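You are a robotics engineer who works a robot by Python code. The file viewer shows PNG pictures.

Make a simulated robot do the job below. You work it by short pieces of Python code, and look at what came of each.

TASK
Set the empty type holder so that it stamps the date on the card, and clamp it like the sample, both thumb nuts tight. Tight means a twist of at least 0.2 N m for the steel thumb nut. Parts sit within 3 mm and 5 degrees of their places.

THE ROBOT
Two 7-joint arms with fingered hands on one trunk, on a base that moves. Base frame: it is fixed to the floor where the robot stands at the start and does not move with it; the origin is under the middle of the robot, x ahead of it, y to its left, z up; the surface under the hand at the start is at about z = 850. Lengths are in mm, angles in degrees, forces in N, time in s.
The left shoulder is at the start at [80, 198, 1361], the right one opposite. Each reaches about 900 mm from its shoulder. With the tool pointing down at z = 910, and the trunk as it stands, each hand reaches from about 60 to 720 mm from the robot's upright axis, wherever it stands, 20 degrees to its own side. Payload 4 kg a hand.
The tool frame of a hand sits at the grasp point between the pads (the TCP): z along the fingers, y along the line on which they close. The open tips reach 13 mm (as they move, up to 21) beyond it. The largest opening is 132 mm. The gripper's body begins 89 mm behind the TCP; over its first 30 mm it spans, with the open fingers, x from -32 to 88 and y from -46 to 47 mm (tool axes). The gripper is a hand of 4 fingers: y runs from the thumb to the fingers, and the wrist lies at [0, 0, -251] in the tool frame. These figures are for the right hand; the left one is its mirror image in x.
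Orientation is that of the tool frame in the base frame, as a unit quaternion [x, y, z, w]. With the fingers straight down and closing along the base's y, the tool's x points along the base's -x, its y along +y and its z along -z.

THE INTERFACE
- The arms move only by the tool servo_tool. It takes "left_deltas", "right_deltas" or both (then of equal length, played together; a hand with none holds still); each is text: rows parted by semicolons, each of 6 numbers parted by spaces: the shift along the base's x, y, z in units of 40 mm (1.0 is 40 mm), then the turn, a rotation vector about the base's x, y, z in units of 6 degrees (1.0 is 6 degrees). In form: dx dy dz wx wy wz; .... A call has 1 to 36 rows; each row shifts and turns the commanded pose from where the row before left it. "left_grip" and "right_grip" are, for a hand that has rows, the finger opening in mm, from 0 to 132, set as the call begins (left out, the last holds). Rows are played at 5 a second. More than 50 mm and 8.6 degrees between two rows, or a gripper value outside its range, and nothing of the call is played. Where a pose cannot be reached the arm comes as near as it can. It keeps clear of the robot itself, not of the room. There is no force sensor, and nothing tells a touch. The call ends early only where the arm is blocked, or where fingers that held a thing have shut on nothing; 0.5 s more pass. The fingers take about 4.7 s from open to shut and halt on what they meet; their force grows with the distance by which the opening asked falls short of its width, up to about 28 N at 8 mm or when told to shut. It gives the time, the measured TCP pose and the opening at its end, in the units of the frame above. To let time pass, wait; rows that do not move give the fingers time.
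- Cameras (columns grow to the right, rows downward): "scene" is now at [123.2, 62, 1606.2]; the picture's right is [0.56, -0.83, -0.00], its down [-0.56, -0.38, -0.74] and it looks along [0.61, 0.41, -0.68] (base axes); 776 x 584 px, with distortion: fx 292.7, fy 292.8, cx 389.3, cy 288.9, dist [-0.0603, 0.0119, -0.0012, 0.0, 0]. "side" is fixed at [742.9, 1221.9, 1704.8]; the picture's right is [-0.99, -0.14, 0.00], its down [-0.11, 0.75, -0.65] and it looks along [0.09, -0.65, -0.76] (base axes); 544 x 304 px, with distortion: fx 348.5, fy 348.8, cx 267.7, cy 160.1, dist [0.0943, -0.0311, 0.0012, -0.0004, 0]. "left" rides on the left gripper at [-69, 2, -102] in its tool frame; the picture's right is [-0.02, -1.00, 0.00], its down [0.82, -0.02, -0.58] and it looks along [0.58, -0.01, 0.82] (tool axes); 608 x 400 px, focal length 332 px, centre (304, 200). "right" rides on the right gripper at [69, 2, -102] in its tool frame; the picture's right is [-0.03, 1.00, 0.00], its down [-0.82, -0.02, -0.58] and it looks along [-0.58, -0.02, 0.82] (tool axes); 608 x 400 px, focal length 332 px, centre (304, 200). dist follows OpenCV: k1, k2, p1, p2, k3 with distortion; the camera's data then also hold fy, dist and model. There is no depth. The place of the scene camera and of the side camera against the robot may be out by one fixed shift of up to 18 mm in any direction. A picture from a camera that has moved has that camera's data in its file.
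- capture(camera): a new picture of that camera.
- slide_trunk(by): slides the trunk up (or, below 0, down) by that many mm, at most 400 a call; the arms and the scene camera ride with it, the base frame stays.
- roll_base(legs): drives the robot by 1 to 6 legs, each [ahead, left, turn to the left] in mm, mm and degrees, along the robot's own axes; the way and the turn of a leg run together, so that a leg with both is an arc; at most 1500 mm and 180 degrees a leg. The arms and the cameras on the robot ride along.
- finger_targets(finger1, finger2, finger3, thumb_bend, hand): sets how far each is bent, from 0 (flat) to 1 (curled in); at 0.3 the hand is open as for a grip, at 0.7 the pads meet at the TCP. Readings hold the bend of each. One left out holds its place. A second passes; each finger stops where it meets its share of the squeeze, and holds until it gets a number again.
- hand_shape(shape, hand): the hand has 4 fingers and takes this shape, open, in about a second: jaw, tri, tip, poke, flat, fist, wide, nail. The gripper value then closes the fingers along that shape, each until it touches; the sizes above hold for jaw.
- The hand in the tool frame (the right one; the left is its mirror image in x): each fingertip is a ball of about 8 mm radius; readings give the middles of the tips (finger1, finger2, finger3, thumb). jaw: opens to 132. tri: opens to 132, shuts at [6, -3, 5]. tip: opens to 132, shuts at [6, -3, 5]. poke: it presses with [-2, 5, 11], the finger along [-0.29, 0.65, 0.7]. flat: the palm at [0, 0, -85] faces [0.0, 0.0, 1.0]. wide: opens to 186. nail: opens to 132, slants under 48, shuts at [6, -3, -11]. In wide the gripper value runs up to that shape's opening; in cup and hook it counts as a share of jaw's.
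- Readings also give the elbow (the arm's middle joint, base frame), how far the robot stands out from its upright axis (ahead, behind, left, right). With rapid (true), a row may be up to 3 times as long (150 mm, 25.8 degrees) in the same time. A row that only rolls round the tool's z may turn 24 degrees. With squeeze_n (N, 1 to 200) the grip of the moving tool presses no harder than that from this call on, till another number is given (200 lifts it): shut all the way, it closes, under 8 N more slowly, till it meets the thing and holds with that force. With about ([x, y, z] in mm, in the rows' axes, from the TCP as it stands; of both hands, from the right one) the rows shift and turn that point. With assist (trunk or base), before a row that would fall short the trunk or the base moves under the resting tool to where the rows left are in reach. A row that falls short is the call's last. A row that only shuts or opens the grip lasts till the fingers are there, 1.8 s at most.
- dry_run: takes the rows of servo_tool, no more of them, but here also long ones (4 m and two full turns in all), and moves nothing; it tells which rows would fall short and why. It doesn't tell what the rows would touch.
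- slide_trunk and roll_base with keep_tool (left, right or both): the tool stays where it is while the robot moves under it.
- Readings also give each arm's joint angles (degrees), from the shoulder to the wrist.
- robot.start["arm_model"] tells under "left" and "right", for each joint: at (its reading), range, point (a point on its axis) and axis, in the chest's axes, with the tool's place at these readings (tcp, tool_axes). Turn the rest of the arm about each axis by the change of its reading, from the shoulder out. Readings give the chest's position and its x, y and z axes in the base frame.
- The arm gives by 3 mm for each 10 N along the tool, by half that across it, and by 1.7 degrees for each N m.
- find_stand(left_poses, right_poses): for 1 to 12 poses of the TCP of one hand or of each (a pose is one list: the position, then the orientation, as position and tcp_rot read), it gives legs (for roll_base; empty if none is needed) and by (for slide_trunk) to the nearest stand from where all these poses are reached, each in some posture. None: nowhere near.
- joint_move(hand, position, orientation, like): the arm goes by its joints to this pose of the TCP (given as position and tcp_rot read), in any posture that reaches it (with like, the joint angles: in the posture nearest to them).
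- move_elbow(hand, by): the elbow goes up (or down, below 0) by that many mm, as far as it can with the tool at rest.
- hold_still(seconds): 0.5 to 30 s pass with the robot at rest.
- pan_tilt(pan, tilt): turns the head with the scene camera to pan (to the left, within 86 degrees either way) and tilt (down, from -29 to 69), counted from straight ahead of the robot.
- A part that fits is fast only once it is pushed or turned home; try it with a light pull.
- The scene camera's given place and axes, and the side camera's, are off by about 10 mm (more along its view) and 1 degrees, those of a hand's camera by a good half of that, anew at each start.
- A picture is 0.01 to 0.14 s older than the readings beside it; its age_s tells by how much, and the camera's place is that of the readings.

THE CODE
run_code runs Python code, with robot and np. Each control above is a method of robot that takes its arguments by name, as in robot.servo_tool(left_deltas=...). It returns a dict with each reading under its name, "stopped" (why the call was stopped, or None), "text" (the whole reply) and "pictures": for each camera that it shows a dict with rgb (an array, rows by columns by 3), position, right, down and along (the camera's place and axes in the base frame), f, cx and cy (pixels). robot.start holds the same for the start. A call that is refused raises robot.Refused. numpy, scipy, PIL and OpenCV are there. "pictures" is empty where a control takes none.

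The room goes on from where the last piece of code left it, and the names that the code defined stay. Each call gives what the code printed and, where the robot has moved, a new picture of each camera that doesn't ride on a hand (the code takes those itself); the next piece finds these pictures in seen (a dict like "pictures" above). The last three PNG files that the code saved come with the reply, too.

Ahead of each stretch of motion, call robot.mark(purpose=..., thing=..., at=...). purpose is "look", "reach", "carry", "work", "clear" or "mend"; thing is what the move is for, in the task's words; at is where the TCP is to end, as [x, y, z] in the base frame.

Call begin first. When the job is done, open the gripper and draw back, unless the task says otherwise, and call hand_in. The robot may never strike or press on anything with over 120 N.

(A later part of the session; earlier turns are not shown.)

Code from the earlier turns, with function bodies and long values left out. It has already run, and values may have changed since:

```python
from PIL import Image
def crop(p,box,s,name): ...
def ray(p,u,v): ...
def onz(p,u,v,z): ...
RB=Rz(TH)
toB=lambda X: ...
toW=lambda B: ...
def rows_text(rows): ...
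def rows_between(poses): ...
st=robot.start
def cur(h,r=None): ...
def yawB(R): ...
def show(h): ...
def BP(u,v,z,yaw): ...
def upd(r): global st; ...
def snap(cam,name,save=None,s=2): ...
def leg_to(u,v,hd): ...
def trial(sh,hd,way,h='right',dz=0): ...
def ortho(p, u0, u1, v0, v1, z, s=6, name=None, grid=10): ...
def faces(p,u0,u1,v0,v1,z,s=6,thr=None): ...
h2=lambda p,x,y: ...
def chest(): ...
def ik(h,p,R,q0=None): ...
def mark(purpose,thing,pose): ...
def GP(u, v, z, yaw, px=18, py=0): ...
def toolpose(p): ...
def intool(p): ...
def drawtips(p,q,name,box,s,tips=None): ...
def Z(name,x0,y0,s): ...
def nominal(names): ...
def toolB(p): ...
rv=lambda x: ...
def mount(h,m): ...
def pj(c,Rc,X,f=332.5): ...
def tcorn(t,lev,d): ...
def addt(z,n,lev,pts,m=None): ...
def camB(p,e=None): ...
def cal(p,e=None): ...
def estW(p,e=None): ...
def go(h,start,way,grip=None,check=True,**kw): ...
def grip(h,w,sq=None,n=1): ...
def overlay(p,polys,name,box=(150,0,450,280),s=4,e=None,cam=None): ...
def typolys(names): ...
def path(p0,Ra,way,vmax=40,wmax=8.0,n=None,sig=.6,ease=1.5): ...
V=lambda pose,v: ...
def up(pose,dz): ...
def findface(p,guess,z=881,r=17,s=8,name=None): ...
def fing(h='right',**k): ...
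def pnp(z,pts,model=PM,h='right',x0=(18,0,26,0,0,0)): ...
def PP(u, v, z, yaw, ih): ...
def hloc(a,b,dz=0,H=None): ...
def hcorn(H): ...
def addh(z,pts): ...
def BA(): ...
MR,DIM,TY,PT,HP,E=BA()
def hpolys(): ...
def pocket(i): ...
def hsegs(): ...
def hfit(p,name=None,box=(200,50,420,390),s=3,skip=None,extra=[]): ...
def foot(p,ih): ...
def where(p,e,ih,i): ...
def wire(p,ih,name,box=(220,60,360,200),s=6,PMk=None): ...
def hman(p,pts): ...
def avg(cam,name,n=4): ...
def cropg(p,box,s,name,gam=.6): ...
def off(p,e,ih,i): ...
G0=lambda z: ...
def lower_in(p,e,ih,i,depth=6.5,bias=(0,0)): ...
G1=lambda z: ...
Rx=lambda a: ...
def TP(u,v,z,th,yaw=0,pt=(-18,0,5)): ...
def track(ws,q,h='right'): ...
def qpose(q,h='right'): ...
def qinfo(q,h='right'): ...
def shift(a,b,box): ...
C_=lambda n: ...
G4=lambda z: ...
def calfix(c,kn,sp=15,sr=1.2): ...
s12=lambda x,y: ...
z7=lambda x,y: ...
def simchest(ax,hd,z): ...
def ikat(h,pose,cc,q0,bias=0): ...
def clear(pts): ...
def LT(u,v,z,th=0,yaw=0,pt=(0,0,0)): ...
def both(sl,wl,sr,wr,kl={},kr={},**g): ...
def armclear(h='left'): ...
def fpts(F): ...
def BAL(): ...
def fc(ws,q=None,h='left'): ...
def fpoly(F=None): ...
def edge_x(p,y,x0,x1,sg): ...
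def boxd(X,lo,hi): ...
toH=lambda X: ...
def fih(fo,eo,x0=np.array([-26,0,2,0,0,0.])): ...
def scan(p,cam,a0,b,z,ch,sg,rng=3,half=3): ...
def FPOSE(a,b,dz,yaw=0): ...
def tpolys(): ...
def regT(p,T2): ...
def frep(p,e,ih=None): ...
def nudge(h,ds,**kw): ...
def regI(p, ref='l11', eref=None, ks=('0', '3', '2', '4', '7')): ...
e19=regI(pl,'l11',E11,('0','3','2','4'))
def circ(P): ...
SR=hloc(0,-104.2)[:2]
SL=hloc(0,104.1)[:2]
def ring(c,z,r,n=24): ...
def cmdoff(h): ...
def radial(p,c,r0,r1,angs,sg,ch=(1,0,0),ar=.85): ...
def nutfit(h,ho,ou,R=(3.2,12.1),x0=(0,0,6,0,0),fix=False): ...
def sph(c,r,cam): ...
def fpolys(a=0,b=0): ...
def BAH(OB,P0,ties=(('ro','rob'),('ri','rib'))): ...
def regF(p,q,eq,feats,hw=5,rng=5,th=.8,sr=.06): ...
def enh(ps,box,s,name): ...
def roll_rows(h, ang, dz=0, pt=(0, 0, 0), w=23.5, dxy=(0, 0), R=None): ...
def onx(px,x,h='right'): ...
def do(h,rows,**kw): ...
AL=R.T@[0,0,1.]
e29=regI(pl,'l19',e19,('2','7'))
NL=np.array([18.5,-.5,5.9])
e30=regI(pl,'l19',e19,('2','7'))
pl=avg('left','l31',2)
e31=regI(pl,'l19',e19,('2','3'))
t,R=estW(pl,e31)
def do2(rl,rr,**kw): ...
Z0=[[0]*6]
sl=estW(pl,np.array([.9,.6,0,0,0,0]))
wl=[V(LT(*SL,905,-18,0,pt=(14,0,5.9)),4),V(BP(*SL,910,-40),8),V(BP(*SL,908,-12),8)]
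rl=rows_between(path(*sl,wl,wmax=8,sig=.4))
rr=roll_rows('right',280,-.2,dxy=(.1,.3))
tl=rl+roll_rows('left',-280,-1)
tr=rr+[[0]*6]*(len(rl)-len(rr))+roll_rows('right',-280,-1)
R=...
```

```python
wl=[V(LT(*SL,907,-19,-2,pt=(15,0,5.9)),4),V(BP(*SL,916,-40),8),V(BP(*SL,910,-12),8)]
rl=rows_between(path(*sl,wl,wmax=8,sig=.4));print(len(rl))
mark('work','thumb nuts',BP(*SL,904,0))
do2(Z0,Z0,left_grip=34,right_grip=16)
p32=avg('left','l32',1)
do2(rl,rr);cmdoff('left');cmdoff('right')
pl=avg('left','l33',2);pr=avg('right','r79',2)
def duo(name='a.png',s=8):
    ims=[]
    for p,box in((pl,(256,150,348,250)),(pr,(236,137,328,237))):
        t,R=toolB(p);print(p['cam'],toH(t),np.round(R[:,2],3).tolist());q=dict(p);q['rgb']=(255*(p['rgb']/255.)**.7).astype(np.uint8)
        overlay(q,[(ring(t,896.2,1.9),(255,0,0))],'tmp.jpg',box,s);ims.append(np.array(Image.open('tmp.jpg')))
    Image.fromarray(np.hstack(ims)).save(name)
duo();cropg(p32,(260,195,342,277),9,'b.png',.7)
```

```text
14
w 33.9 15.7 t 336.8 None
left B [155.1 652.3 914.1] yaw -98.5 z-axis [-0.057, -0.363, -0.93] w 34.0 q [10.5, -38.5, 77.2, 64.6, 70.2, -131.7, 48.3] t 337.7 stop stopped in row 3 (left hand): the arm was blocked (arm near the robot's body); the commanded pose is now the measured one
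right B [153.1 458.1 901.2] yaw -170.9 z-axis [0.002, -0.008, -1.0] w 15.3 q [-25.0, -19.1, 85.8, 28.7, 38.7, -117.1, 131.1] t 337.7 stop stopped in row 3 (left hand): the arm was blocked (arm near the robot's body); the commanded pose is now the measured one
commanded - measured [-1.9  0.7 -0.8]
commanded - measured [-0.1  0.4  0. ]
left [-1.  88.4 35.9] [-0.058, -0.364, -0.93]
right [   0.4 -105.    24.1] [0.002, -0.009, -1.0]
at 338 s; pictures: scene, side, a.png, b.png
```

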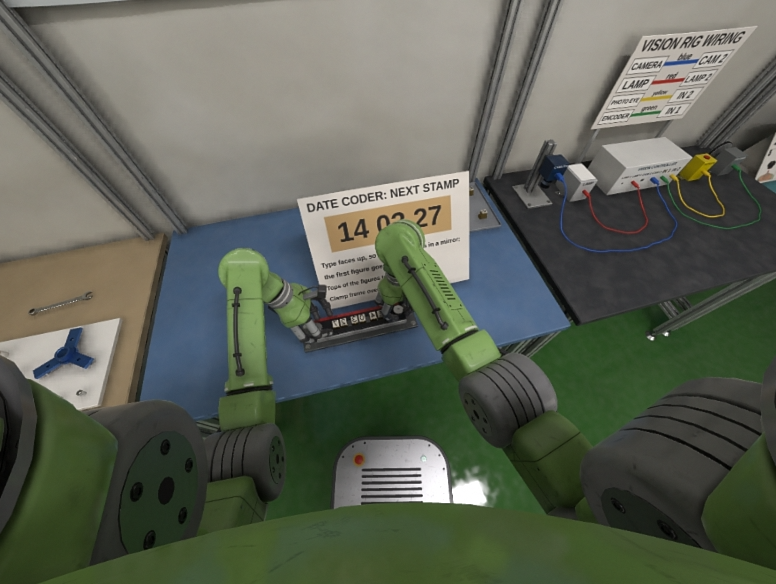

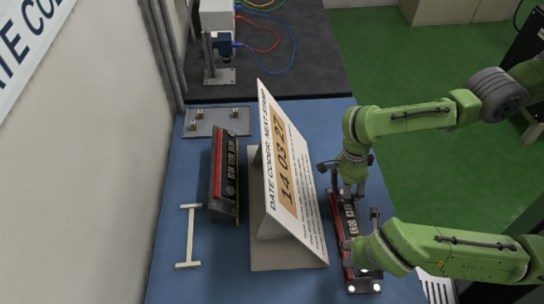

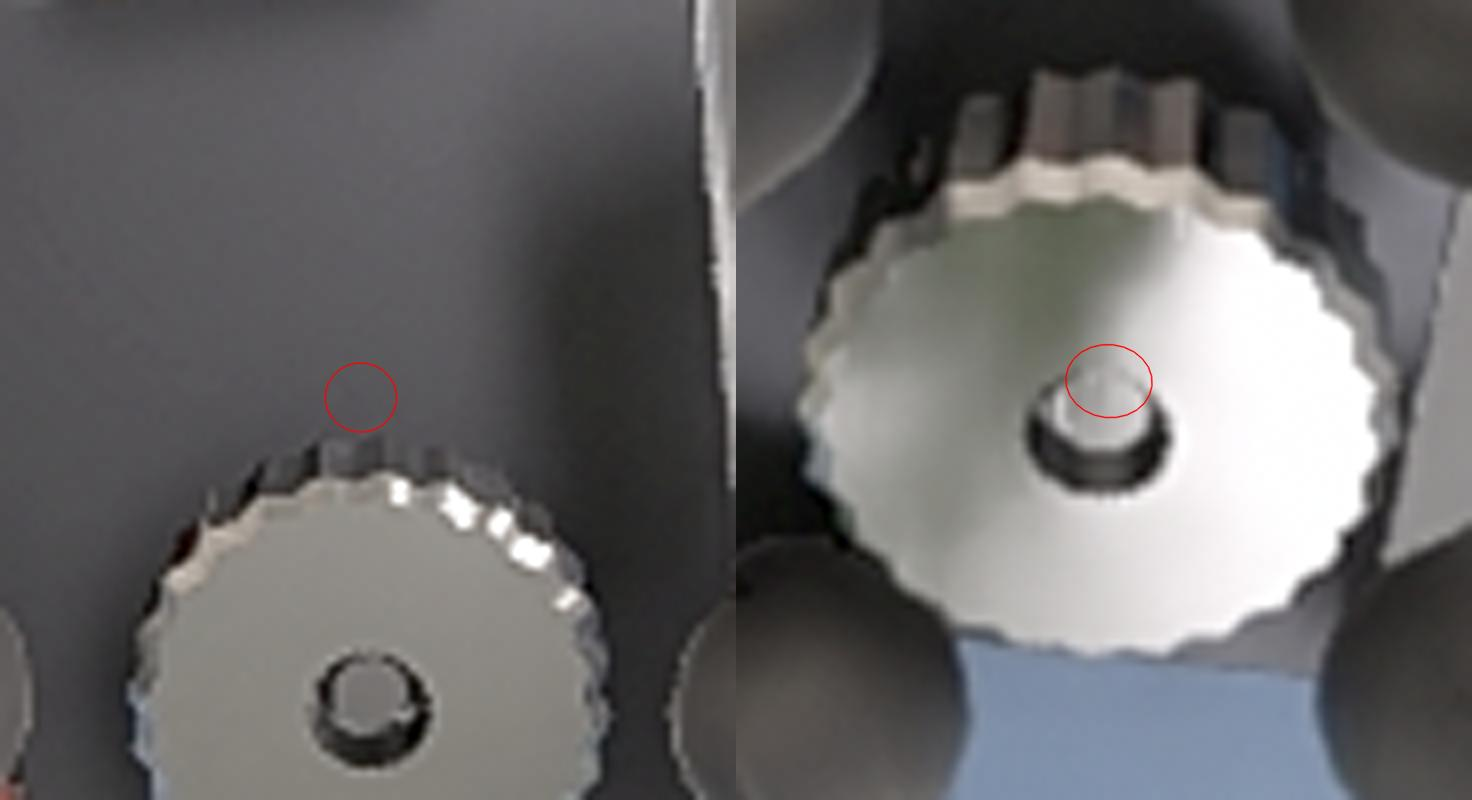

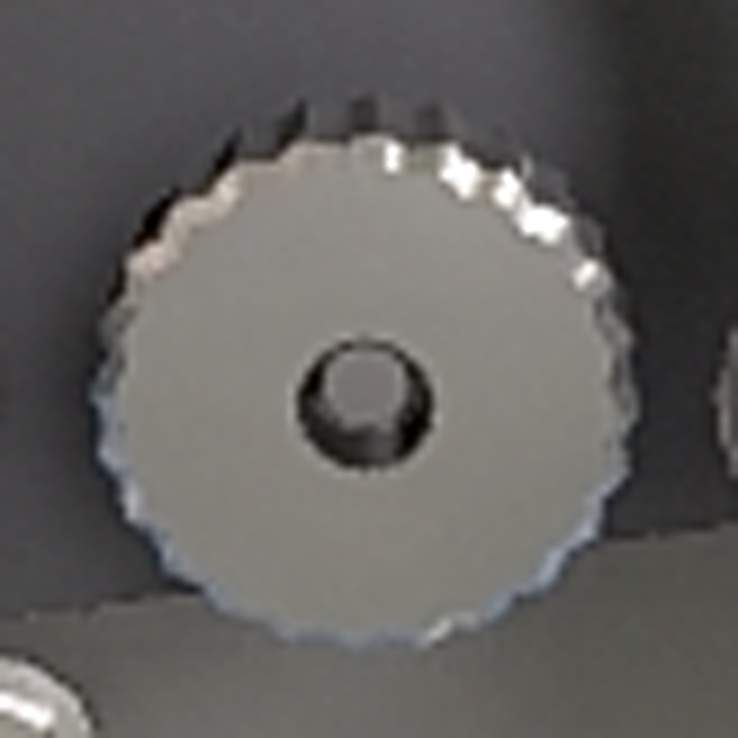

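```python
z=Z('l33',256,150,8);s_=toB(onz(cal(pl),*z(369,693)[1:],896.2));print(toH(s_))
sl=estW(pl,np.array([*(SL-s_[:2]),0,0,0,0]))
wl=[V(LT(*SL,907,-18,-6,pt=(15,0,5.9)),4),V(BP(*SL,916,-42),8),V(BP(*SL,910,-12),8)]
go('left',sl,wl,wmax=8,sig=.4);cmdoff('left')
pl=avg('left','l34',2);duo()
```

```text
[  0.4 105.   18.8]
rows 14 left B [155.3 669.8 910.8] yaw -11.8 z-axis [-0.002, 0.0, -1.0] w 34.0 q [-2.3, -45.0, 91.7, 53.9, 44.2, -125.5, 138.6] t 341.0 stop None
commanded - measured [-0.1 -1.1 -0.7]
left [ -1.8 105.6  33. ] [-0.002, 0.0, -1.0]
right [   0.4 -105.    24.1] [0.002, -0.009, -1.0]
at 341 s; pictures: scene, side, a.png
```

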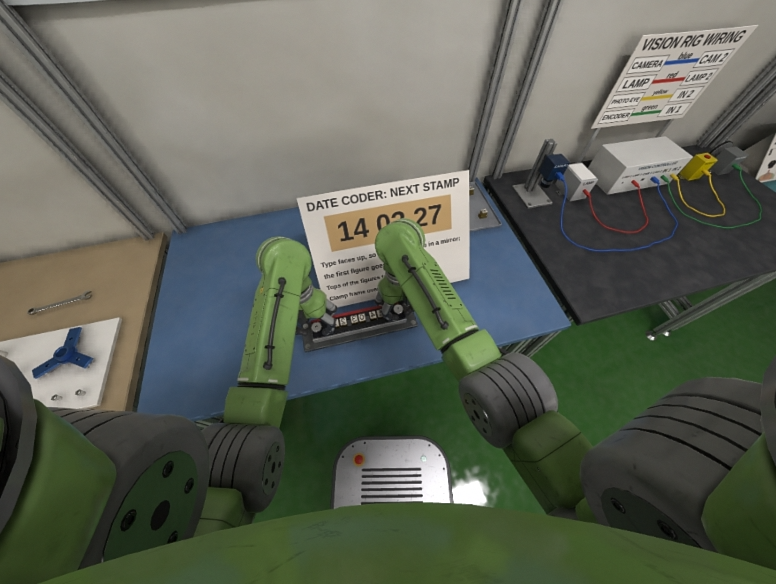

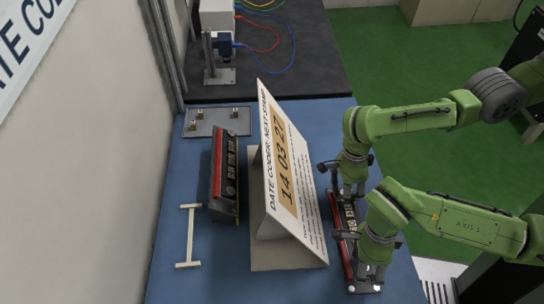

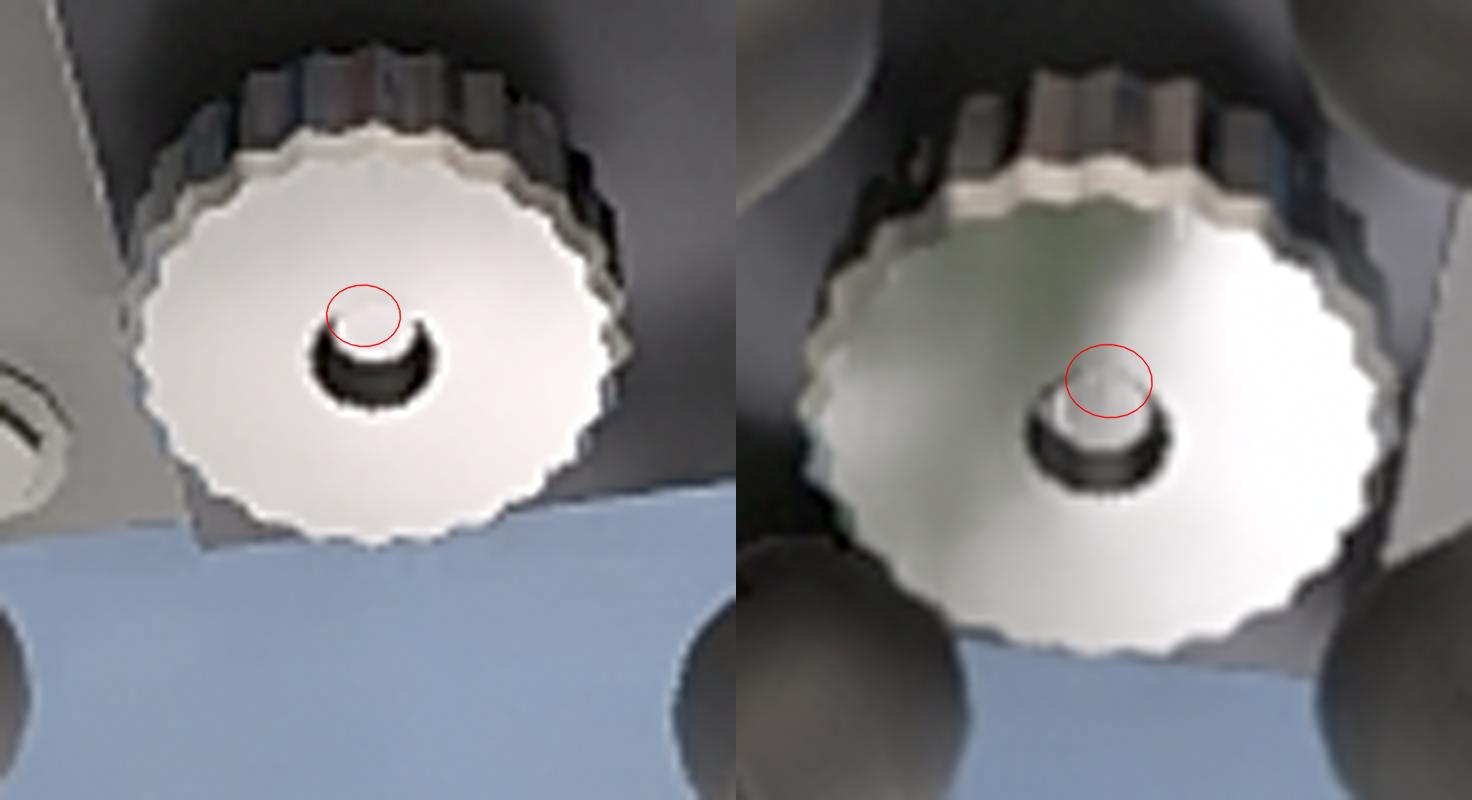

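```python
z=Z('l34',256,150,8);c=cal(pl);s_=toB(onz(c,*z(375,327)[1:],896.2));print(toH(s_))
def hgt(c,px,ctr,r):
    o,d=ray(c,*px);o=toB(o);d=RB.T@d;D=np.linalg.norm(ctr[:2]-o[:2]);return (o+d*(D-r)/np.linalg.norm(d[:2]))[2]-HP[2]
print('top',hgt(c,z(374,355)[1:],s_,0),hgt(c,z(374,160)[1:],s_,12.3),hgt(c,z(374,548)[1:],s_,-12.3),'chamfer',hgt(c,z(374,122)[1:],s_,13.05),'bottom',hgt(c,z(374,43)[1:],s_,13.05))
sl=estW(pl,np.array([*(SL-s_[:2]),0,0,0,0]))
go('left',sl,[V(BP(*SL,903.2,0),3.5)],grip=14)
grip('left',0,10)
p35=avg('left','l35',1)
do('left',roll_rows('left',-315,-1.2));cmdoff('left')
pl=avg('left','l36',2);print(st['left_fingertips'])
duo();enh([p35,pl],(256,150,348,250),8,'b.png')
```

```text
[ -2.6 105.1  18.8]
top 21.32327013804752 22.80777132204298 21.622689793888412 chamfer 20.49142522902264 bottom 12.461478573823456
rows 4 left B [154.1 668.9 900.9] yaw -0.2 z-axis [0.002, 0.002, -1.0] w 13.2 q [-2.5, -45.5, 91.8, 53.0, 42.6, -123.2, 148.9] t 342.2 stop None
w 0.1 [[-18.3, 5.9, 5.8], [17.4, 6.2, 4.8], [17.3, -6.4, 5.0], [-19.3, -6.0, 4.4]] t 343.3 None
left B [155.2 668.7 901. ] yaw 44.6 z-axis [-0.003, 0.003, -1.0] w 0.1 q [-2.6, -22.8, 48.9, 88.3, 63.8, -152.6, -145.0] t 346.8 stop None
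commanded - measured [-1.1 -0.2 -0.1]
[[-18.3, 5.9, 5.8], [17.4, 6.2, 4.8], [17.6, -6.1, 5.8], [-18.9, -4.8, 5.2]]
left [ -1.4 104.8  23.3] [-0.003, 0.004, -1.0]
right [   0.4 -105.    24.1] [0.002, -0.009, -1.0]
at 347 s; pictures: scene, side, a.png, b.png
```

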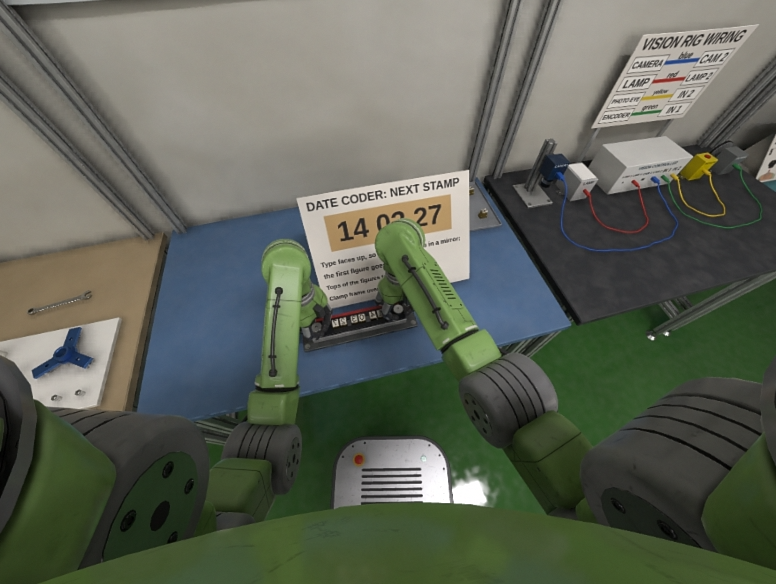

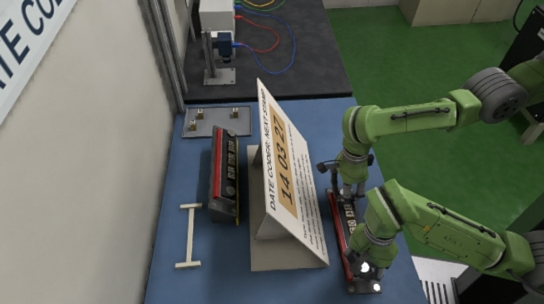

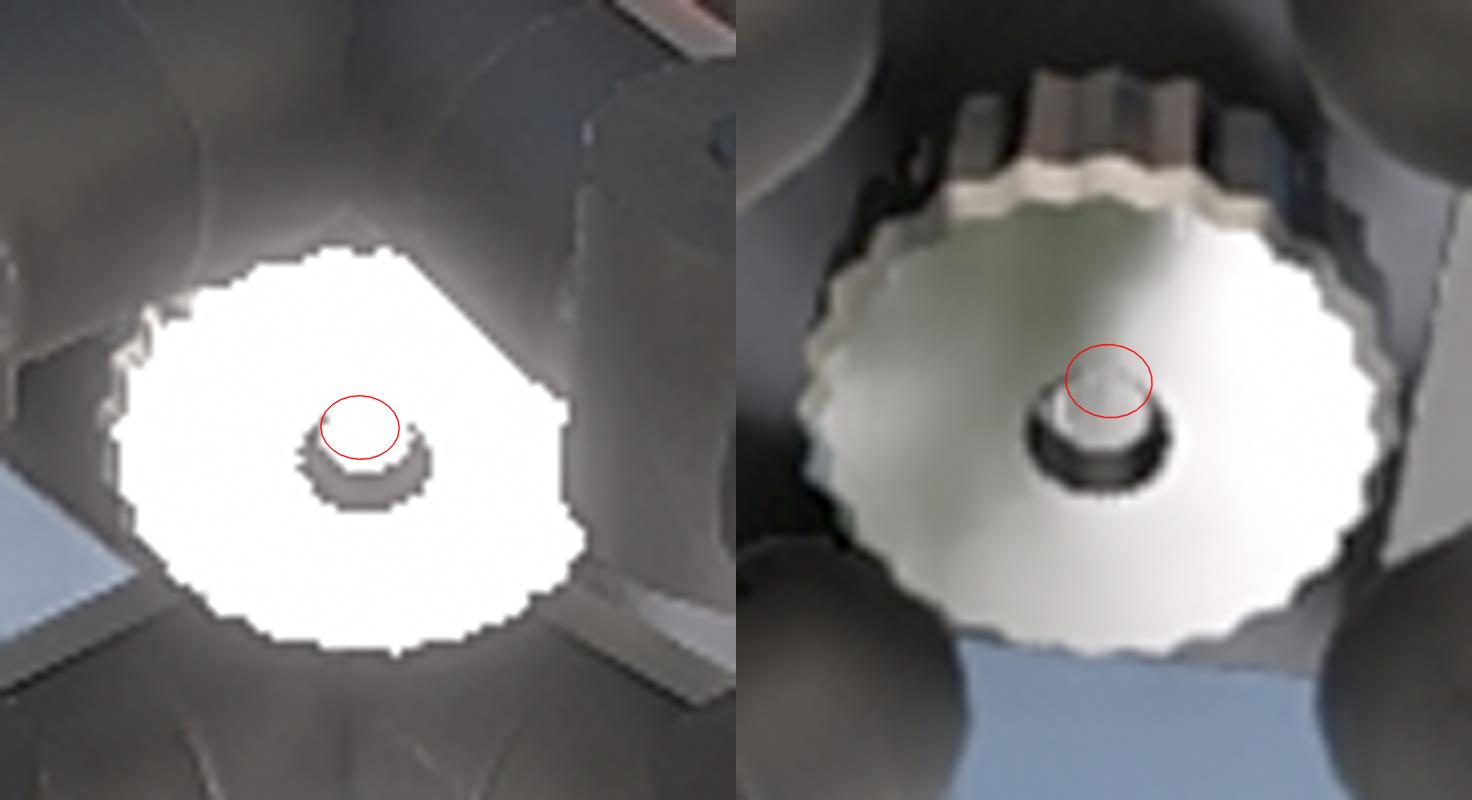

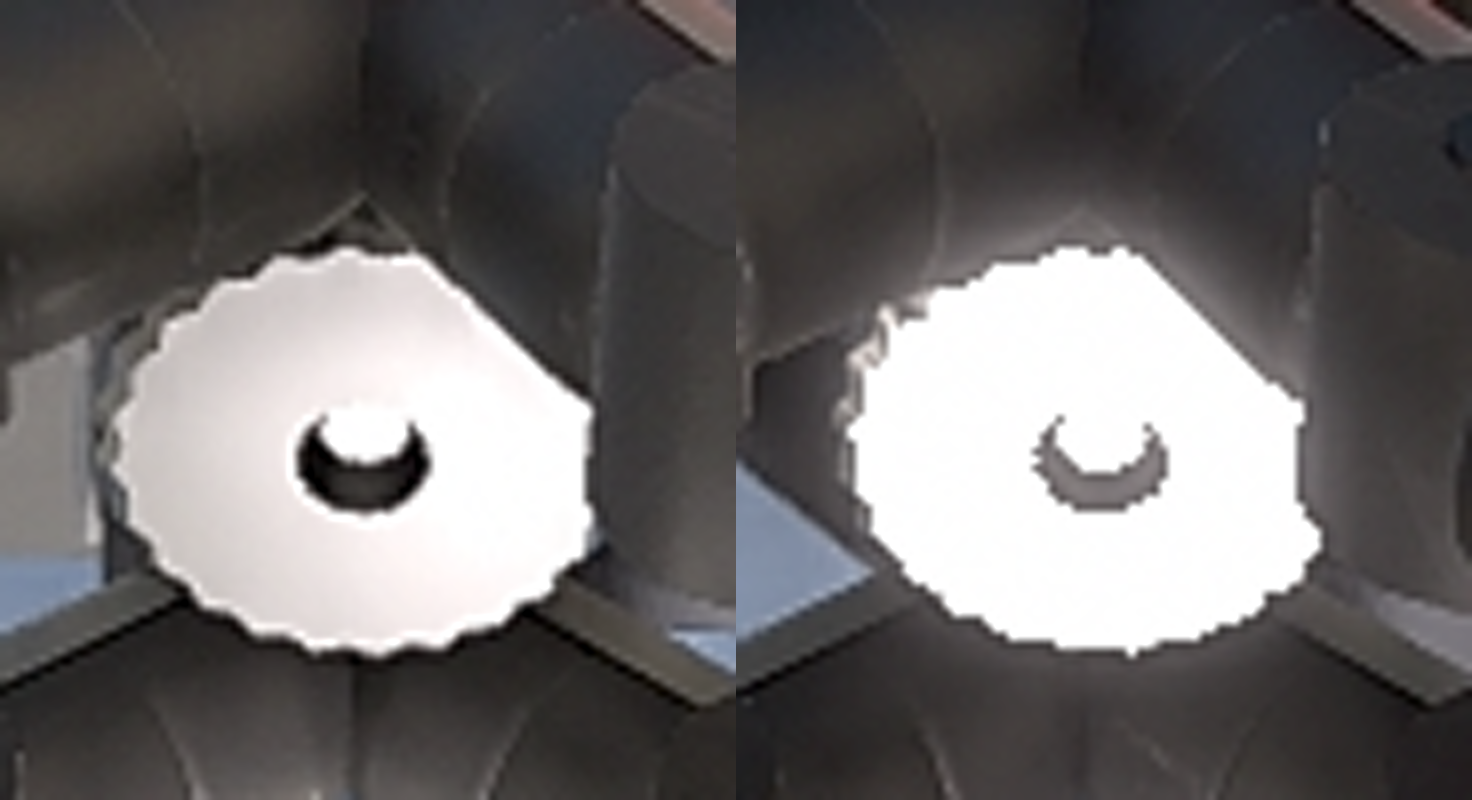

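```python
cnt={'left':37,'right':80}
def shot(h,n=1):
    cnt[h]+=1;return avg(h,h[0]+str(cnt[h]),n)
BOX={'left':(256,150,348,250),'right':(236,137,328,237)}
def strip(ps,name,s=5):
    ims=[]
    for p in ps:
        t,R=toolB(p);overlay(p,[(ring(t,896.2,1.9),(255,0,0))],'tmp.jpg',BOX[p['cam']],s);ims.append(np.array(Image.open('tmp.jpg')))
    Image.fromarray(np.hstack(ims)).save(name)
def cycle(h,ang=315,up_=1.0,dn=.9,dxy=(0,0),sq=10,back=None,opened=False):
    if not opened: grip(h,16)
    do(h,roll_rows(h,back or ang,up_,dxy=dxy));assert st['stopped'] is None
    a=shot(h);grip(h,0,sq)
    do(h,roll_rows(h,-ang,-dn));assert st['stopped'] is None
    return a,shot(h)
L=[cycle('left',up_=u) for u in(1.3,.9,.9)]
strip([x[0] for x in L],'a.png');strip([x[1] for x in L],'b.png')
```

```text
w 16.3 [[-17.9, 16.3, 4.9], [17.8, 16.4, 5.7], [18.5, -15.9, 5.5], [-18.1, -16.0, 5.1]] t 347.8 None
left B [155.1 668.6 901.6] yaw 0.0 z-axis [-0.002, -0.002, -1.0] w 16.4 q [-2.3, -47.4, 96.3, 48.4, 41.2, -120.3, 147.3] t 351.3 stop None
w 0.3 [[-18.2, 7.0, 4.9], [17.9, 5.4, 4.6], [17.7, -6.4, 4.6], [-19.0, -4.6, 4.3]] t 352.8 None
left B [155.  669.1 900.7] yaw 44.7 z-axis [-0.004, 0.001, -1.0] w 0.3 q [-2.4, -25.0, 53.2, 85.4, 62.2, -150.5, -146.7] t 356.3 stop None
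w 17.1 [[-18.4, 16.1, 5.2], [18.2, 17.8, 5.4], [17.9, -16.1, 4.9], [-18.0, -16.8, 5.4]] t 357.3 None
left B [155.2 669.  901. ] yaw -0.2 z-axis [-0.004, -0.002, -1.0] w 14.2 q [-2.3, -43.3, 87.6, 56.9, 44.9, -126.5, 150.9] t 360.7 stop None
w 0.2 [[-18.6, 7.2, 5.8], [18.2, 5.5, 5.3], [17.8, -7.0, 4.9], [-18.9, -6.1, 6.1]] t 361.8 None
left B [155.  668.6 900.6] yaw 44.6 z-axis [-0.006, 0.0, -1.0] w 0.2 q [-2.5, -22.0, 47.3, 89.2, 64.3, -152.9, -144.5] t 365.4 stop None
w 15.5 [[-17.7, 15.2, 5.2], [18.1, 17.1, 5.0], [17.8, -16.1, 5.4], [-18.9, -15.9, 5.7]] t 366.6 None
left B [154.4 668.8 902.7] yaw -0.1 z-axis [-0.004, -0.002, -1.0] w 15.0 q [-2.3, -42.9, 86.8, 58.3, 45.9, -128.0, 152.0] t 370.1 stop None
w 0.0 [[-18.1, 7.9, 5.0], [17.5, 5.5, 5.0], [18.9, -6.6, 6.5], [-18.6, -4.5, 5.7]] t 371.2 None
left B [155.1 669.3 901.8] yaw 44.6 z-axis [-0.005, 0.003, -1.0] w 0.0 q [-2.5, -22.0, 47.6, 88.9, 64.5, -153.4, -144.4] t 374.7 stop None
at 375 s; pictures: scene, side, a.png, b.png
```

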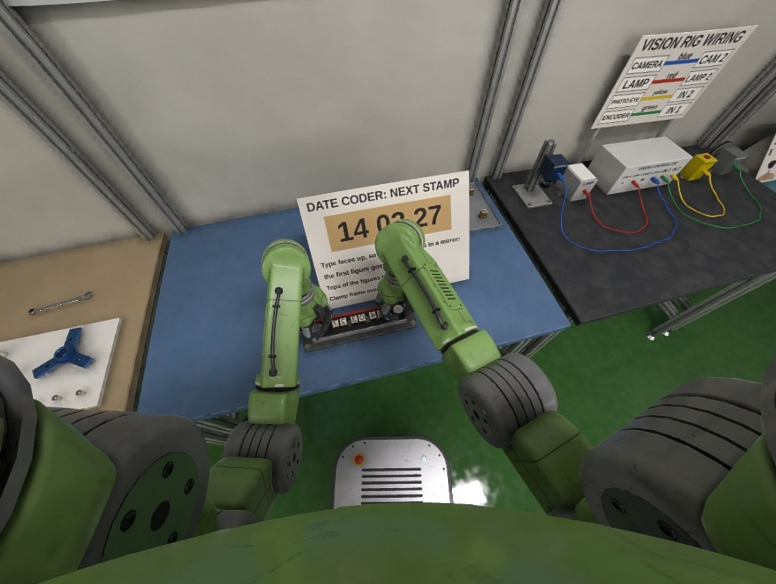

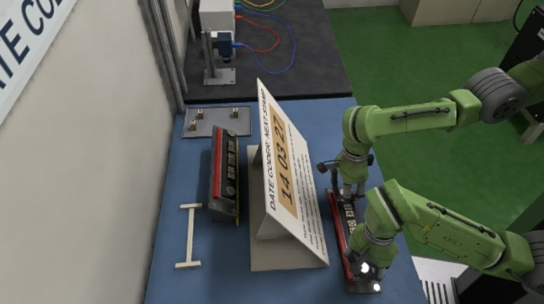

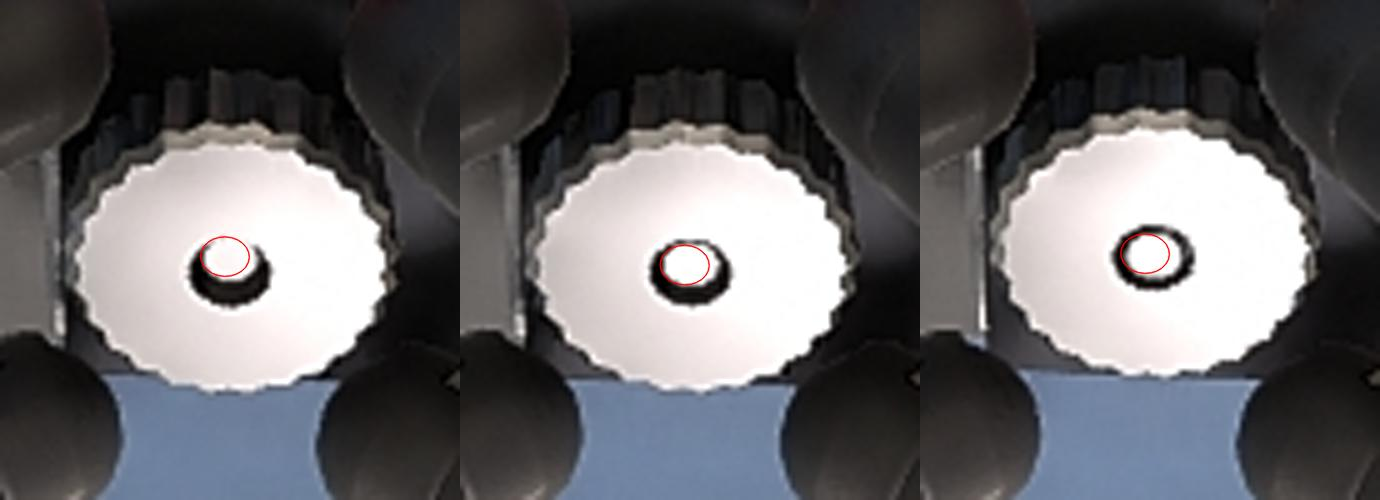

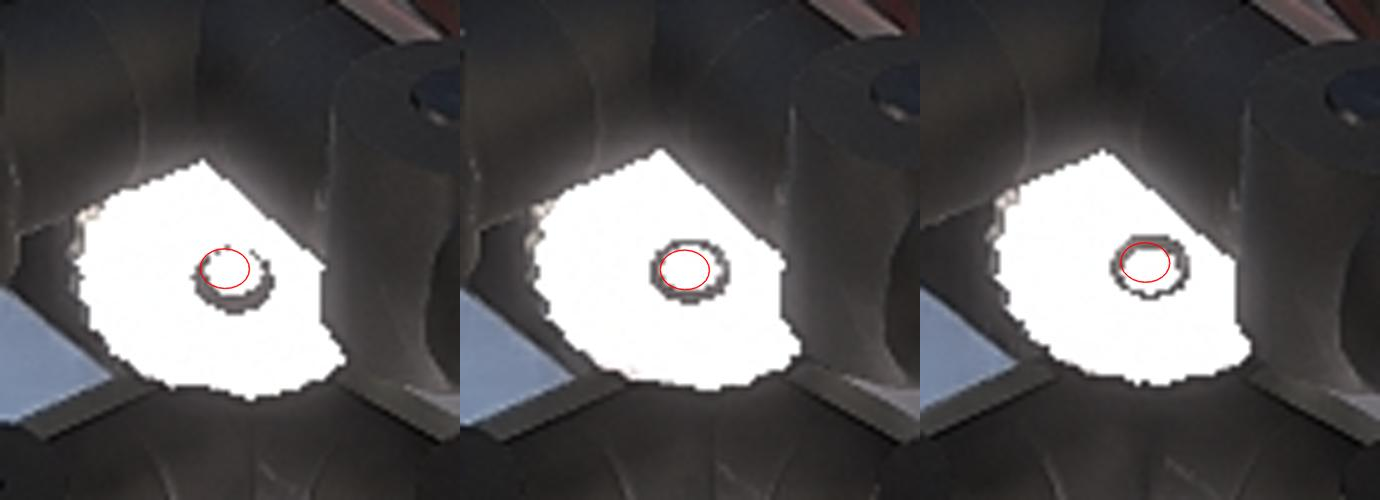

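```python
mark('work','thumb nut at the right',BP(*SR,901,0))
Rr=[cycle('right',back=300,up_=1.5,opened=True,dxy=(-.6,.3))]+[cycle('right',up_=u) for u in(.7,.7)]
strip([x[0] for x in Rr],'a.png');strip([x[1] for x in Rr],'b.png');cmdoff('right')
```

```text
right B [151.9 458.5 902.6] yaw 129.6 z-axis [-0.006, -0.01, -1.0] w 15.3 q [-25.2, -5.3, 47.4, 69.4, 57.9, -145.9, -150.1] t 377.9 stop None
w 0.0 [[18.4, 6.6, 5.2], [-17.3, 7.5, 5.1], [-18.2, -6.4, 5.0], [18.8, -7.1, 5.2]] t 379.0 None
right B [153.9 457.6 902.4] yaw 173.9 z-axis [0.002, -0.012, -1.0] w 0.0 q [-25.2, -19.8, 87.9, 28.2, 39.2, -118.5, 147.2] t 382.6 stop None
w 16.1 [[18.1, 15.8, 4.9], [-18.0, 16.9, 4.7], [-18.1, -15.6, 5.5], [17.9, -16.6, 5.3]] t 383.9 None
right B [152.4 458.3 900.6] yaw 129.5 z-axis [-0.004, -0.007, -1.0] w 15.8 q [-25.0, -6.1, 48.9, 67.8, 56.8, -144.3, -151.4] t 387.5 stop None
w 0.0 [[18.0, 6.4, 4.7], [-17.8, 7.4, 3.2], [-18.4, -6.5, 5.1], [19.3, -6.5, 4.7]] t 388.6 None
right B [153.2 458.7 901. ] yaw 173.9 z-axis [0.003, -0.009, -1.0] w 0.0 q [-25.2, -19.7, 88.4, 27.3, 39.4, -118.4, 147.2] t 392.1 stop None
w 16.2 [[18.9, 16.4, 5.7], [-18.0, 16.1, 5.0], [-18.2, -15.6, 4.6], [18.9, -17.0, 6.0]] t 393.4 None
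right B [158.6 455.4 902.4] yaw 127.7 z-axis [0.011, -0.005, -1.0] w 19.1 q [-24.9, -4.9, 46.6, 70.7, 57.5, -145.4, -148.9] t 396.9 stop None
w 12.1 [[17.9, 5.9, 5.5], [-18.5, 11.5, 4.4], [-17.8, -41.6, 5.9], [19.5, -4.0, 4.7]] t 398.4 None
right B [152.7 457.  899.6] yaw 173.9 z-axis [0.003, -0.005, -1.0] w 0.6 q [-24.9, -20.4, 93.2, 21.0, 37.6, -114.7, 145.0] t 402.1 stop None
commanded - measured [-0.9  1.5 -0.8]
at 402 s; pictures: scene, side, a.png, b.png
```

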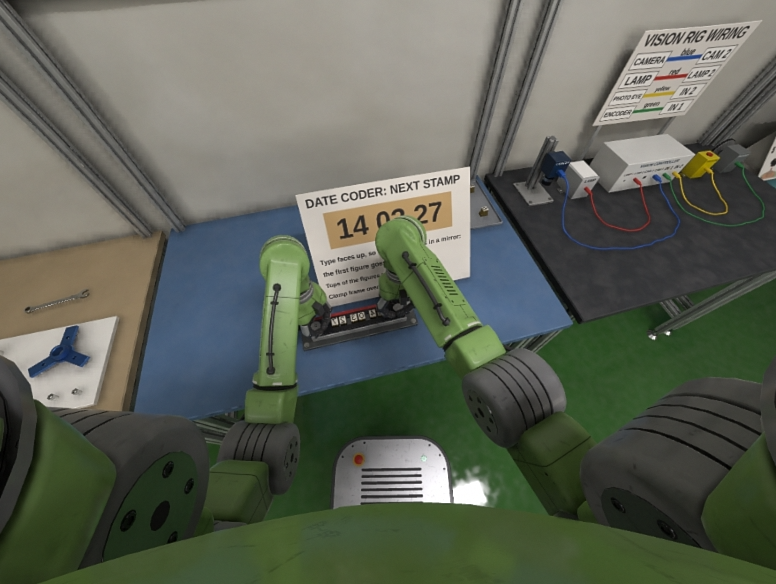

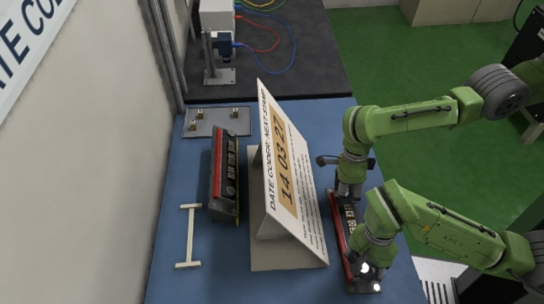

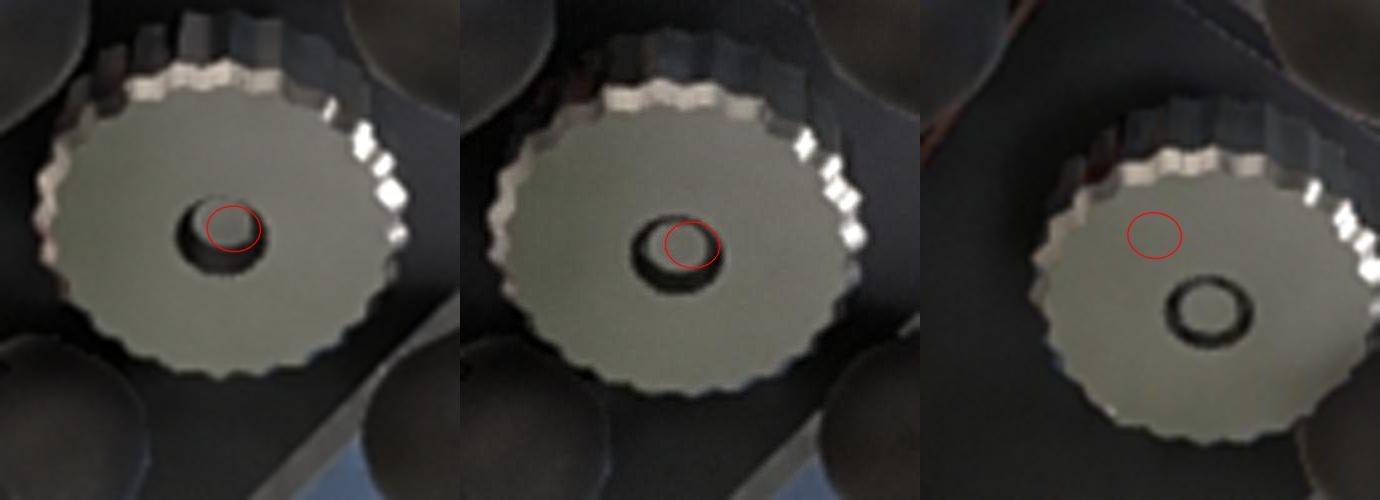

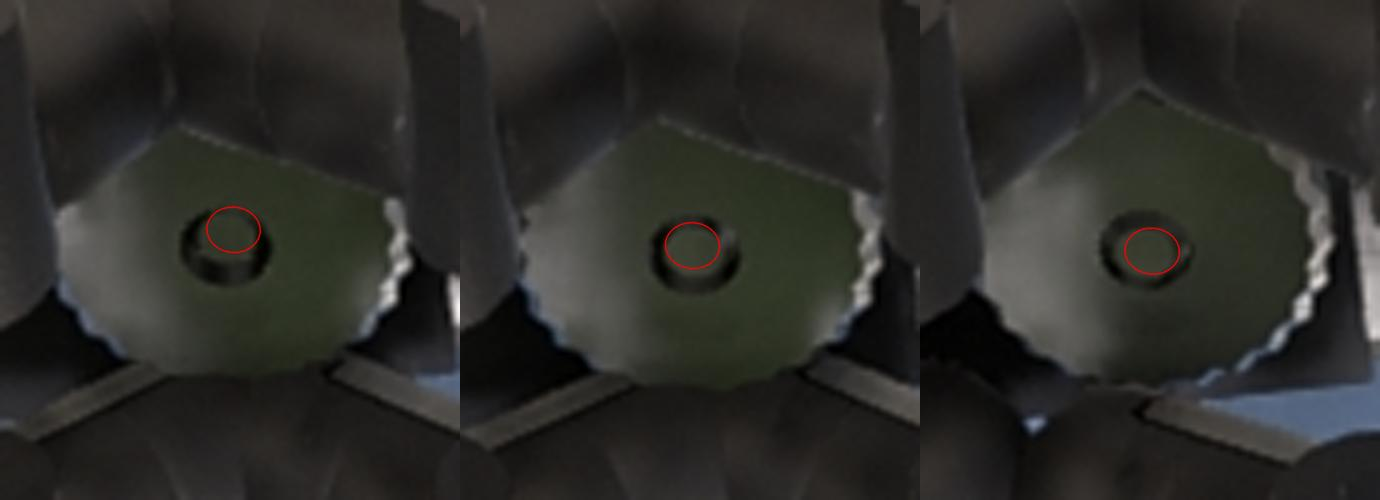

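```python
print(st['right_fingertips'],st['right_bend'],st['chest position'])
crop(Rr[2][0],(0,0,608,400),2,'a.png');pr=shot('right',2);crop(pr,(0,0,608,400),2,'b.png')
print(Rr[2][0]['st']['right_fingertips'],[toH(toolB(x)[0]) for r in Rr for x in r],[x['st']['chest position'][2] for r in L+Rr for x in r])
crop(avg('scene','s70',2),(290,270,430,360),9,'c.png');show('left');cmdoff('left')
```

```text
[[17.9, 6.1, 5.5], [-18.3, -4.7, -1.3], [-18.6, -18.5, 2.4], [18.9, -4.7, 5.7]] [0.71, 0.76, 0.65, 0.7] [157.0, 669.7, 1341.5]
[[17.9, 15.8, 4.5], [-17.5, 18.8, 5.9], [-18.4, -36.6, 8.8], [19.0, -16.0, 4.7]] [array([  -1. , -104.4,   25.3]), array([   0.2, -105.4,   25.2]), array([  -0.3, -105.1,   23.2]), array([  -0.4, -104.2,   23.1]), array([   6.3, -107.5,   24.5]), array([  -0.3, -106. ,   22.4])] [1347.0, 1346.9, 1346.8, 1350.8, 1344.4, 1350.7, 1345.8, 1344.4, 1344.4, 1340.9, 1341.2, 1341.5]
left B [154.1 668.5 900.3] yaw 44.7 z-axis [-0.008, 0.006, -1.0] w 0.0 q [-2.5, -25.6, 55.2, 84.6, 63.7, -152.4, -145.0] t 402.1 stop None
commanded - measured [0.4 0.2 0.4]
at 402 s; pictures: scene, side, a.png, b.png, c.png
```

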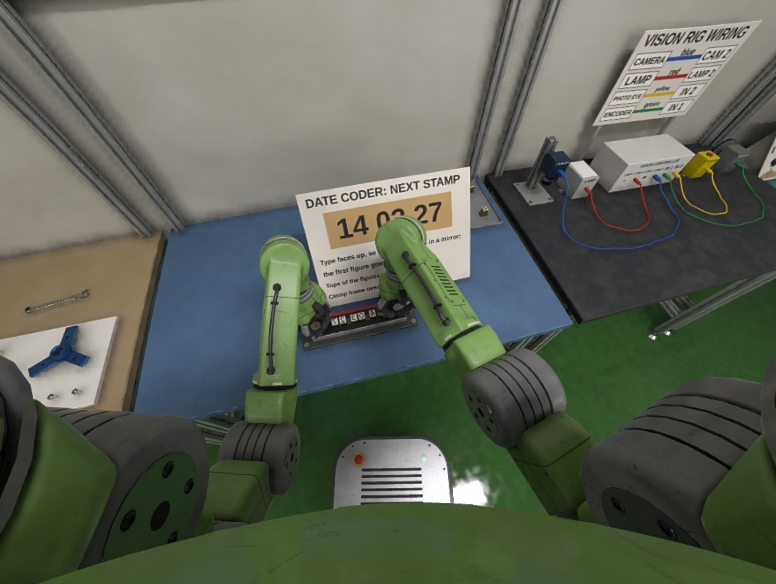

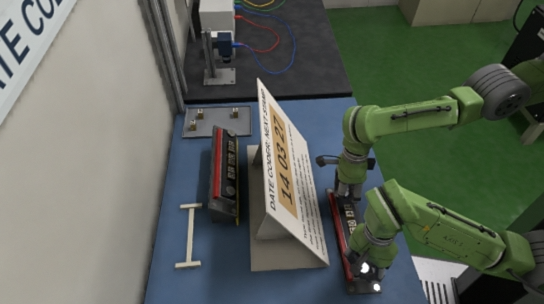

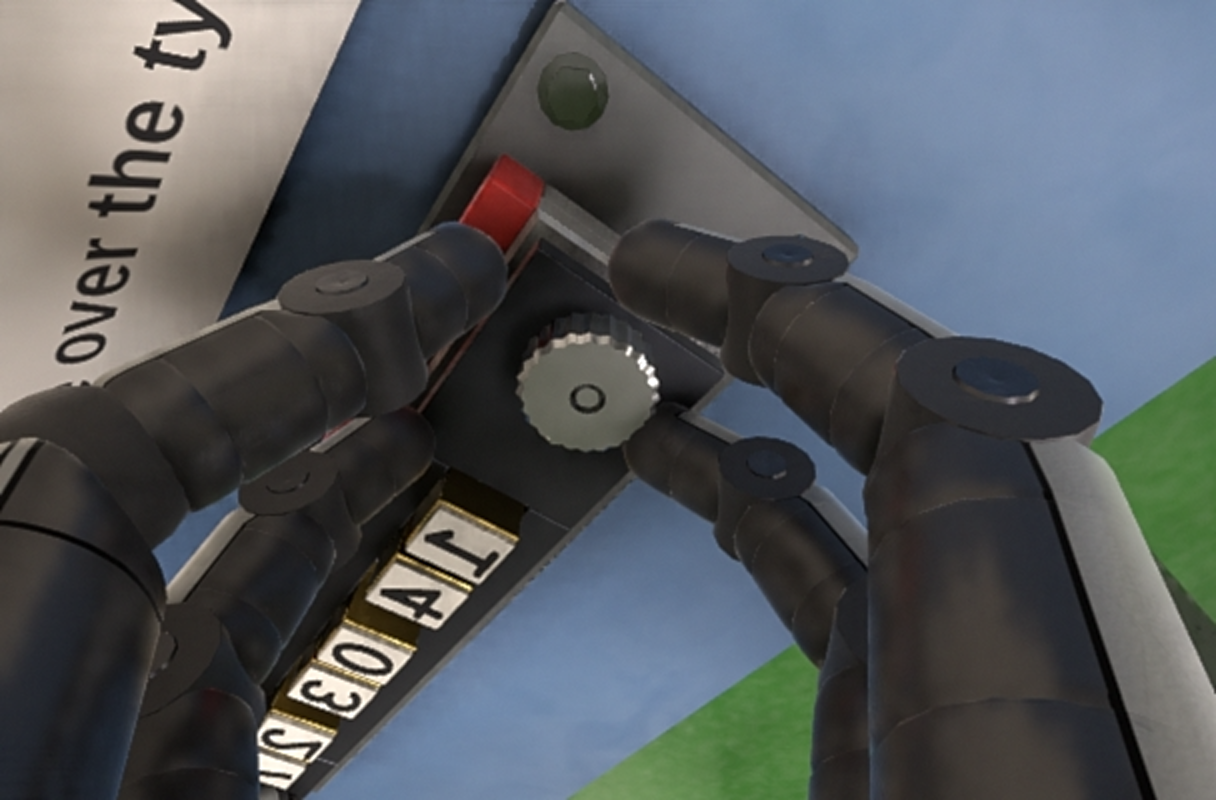

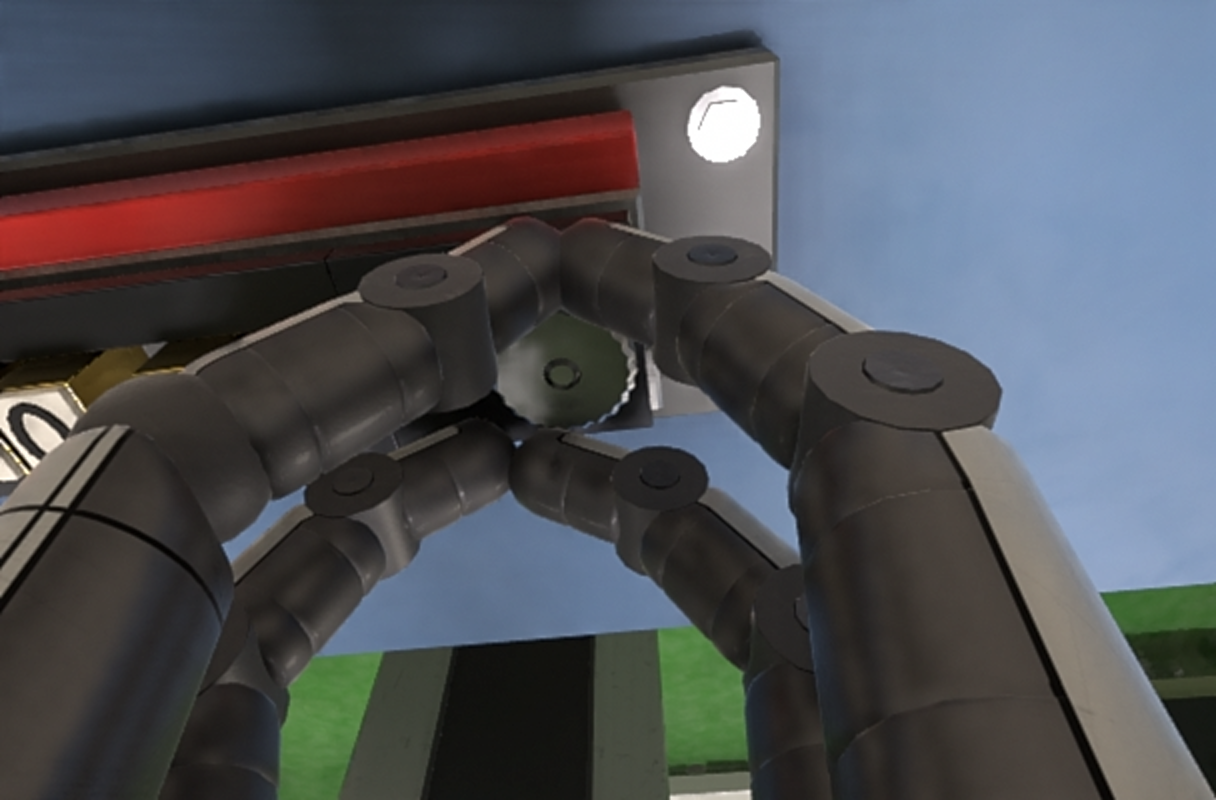

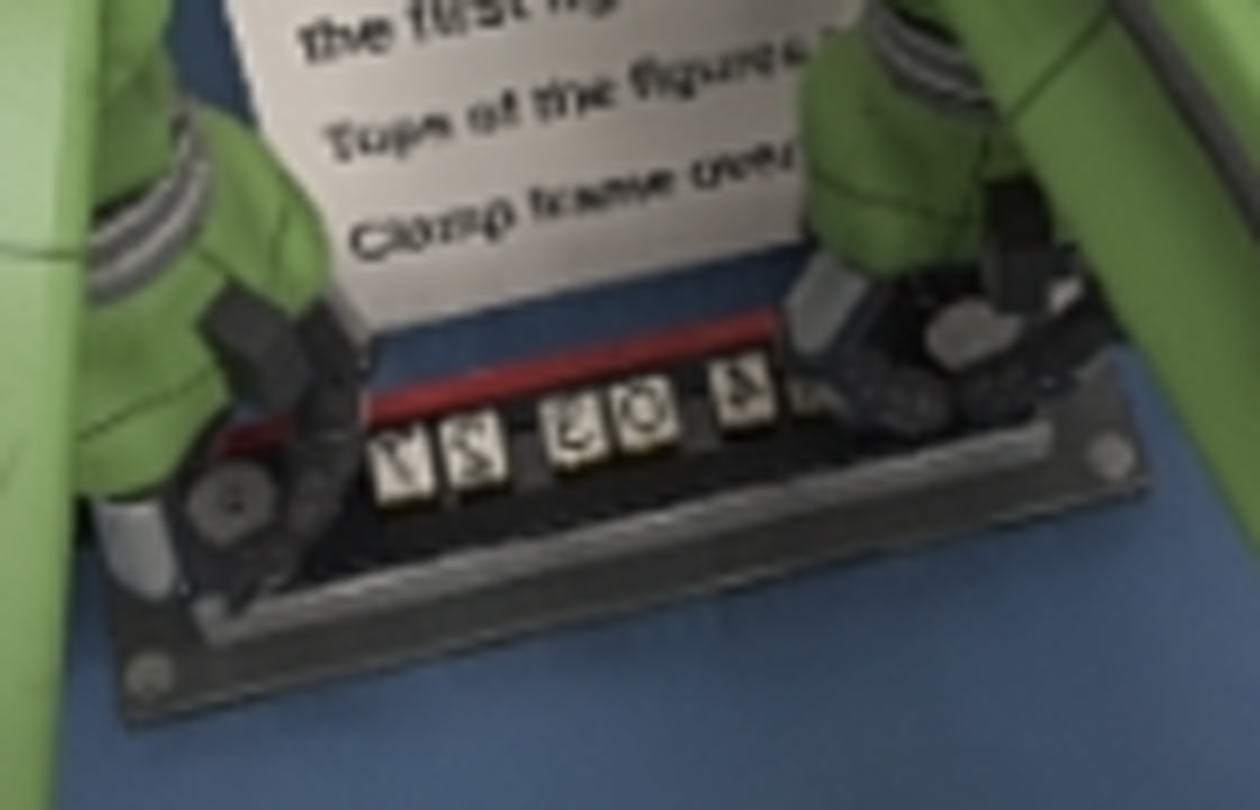

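```python
def back_rows(h,ang,dz,dxy=(0,0),lift=5):
    rows=[[0,0,lift*.6/40,0,0,0]]+roll_rows(h,ang,0,dxy=dxy)
    rows[1][2]+=lift*.4/40;rows[-1][2]+=(dz-lift)*.4/40
    return rows+[[0,0,(dz-lift)*.6/40,0,0,0]]
def level(h,rows):
    zc=cur(h)[1][:,2];w=np.degrees(np.cross(zc,[0,0,-1]));rows[0][3]+=w[0]/6;rows[0][4]+=w[1]/6;return rows
grip('right',16)
do('right',back_rows('right',315,2.6,dxy=(.2,.2)))
pa=shot('right',2);print(toH(toolB(pa)[0]),st['right_fingertips']);cmdoff('right')
strip([Rr[2][0],pa],'a.png',8)
```

```text
w 16.8 [[17.5, 10.9, 3.0], [-17.9, 12.5, 2.7], [-17.6, -9.1, 2.9], [18.1, -12.8, 3.2]] t 403.4 None
Traceback (most recent call last):
  File "code165", line 8, in <module>
    do('right',back_rows('right',315,2.6,dxy=(.2,.2)))
    ~~^^^^^^^^^^^^^^^^^^^^^^^^^^^^^^^^^^^^^^^^^^^^^^^^
  File "code153", line 2, in do
    upd(robot.servo_tool(**{h+'_deltas':rows_text(rows)},**kw));show(h)
        ~~~~~~~~~~~~~~~~^^^^^^^^^^^^^^^^^^^^^^^^^^^^^^^^^^^^^^
Refused: row 2 steps farther than a row can; nothing moved
at 403 s; pictures: scene, side
```

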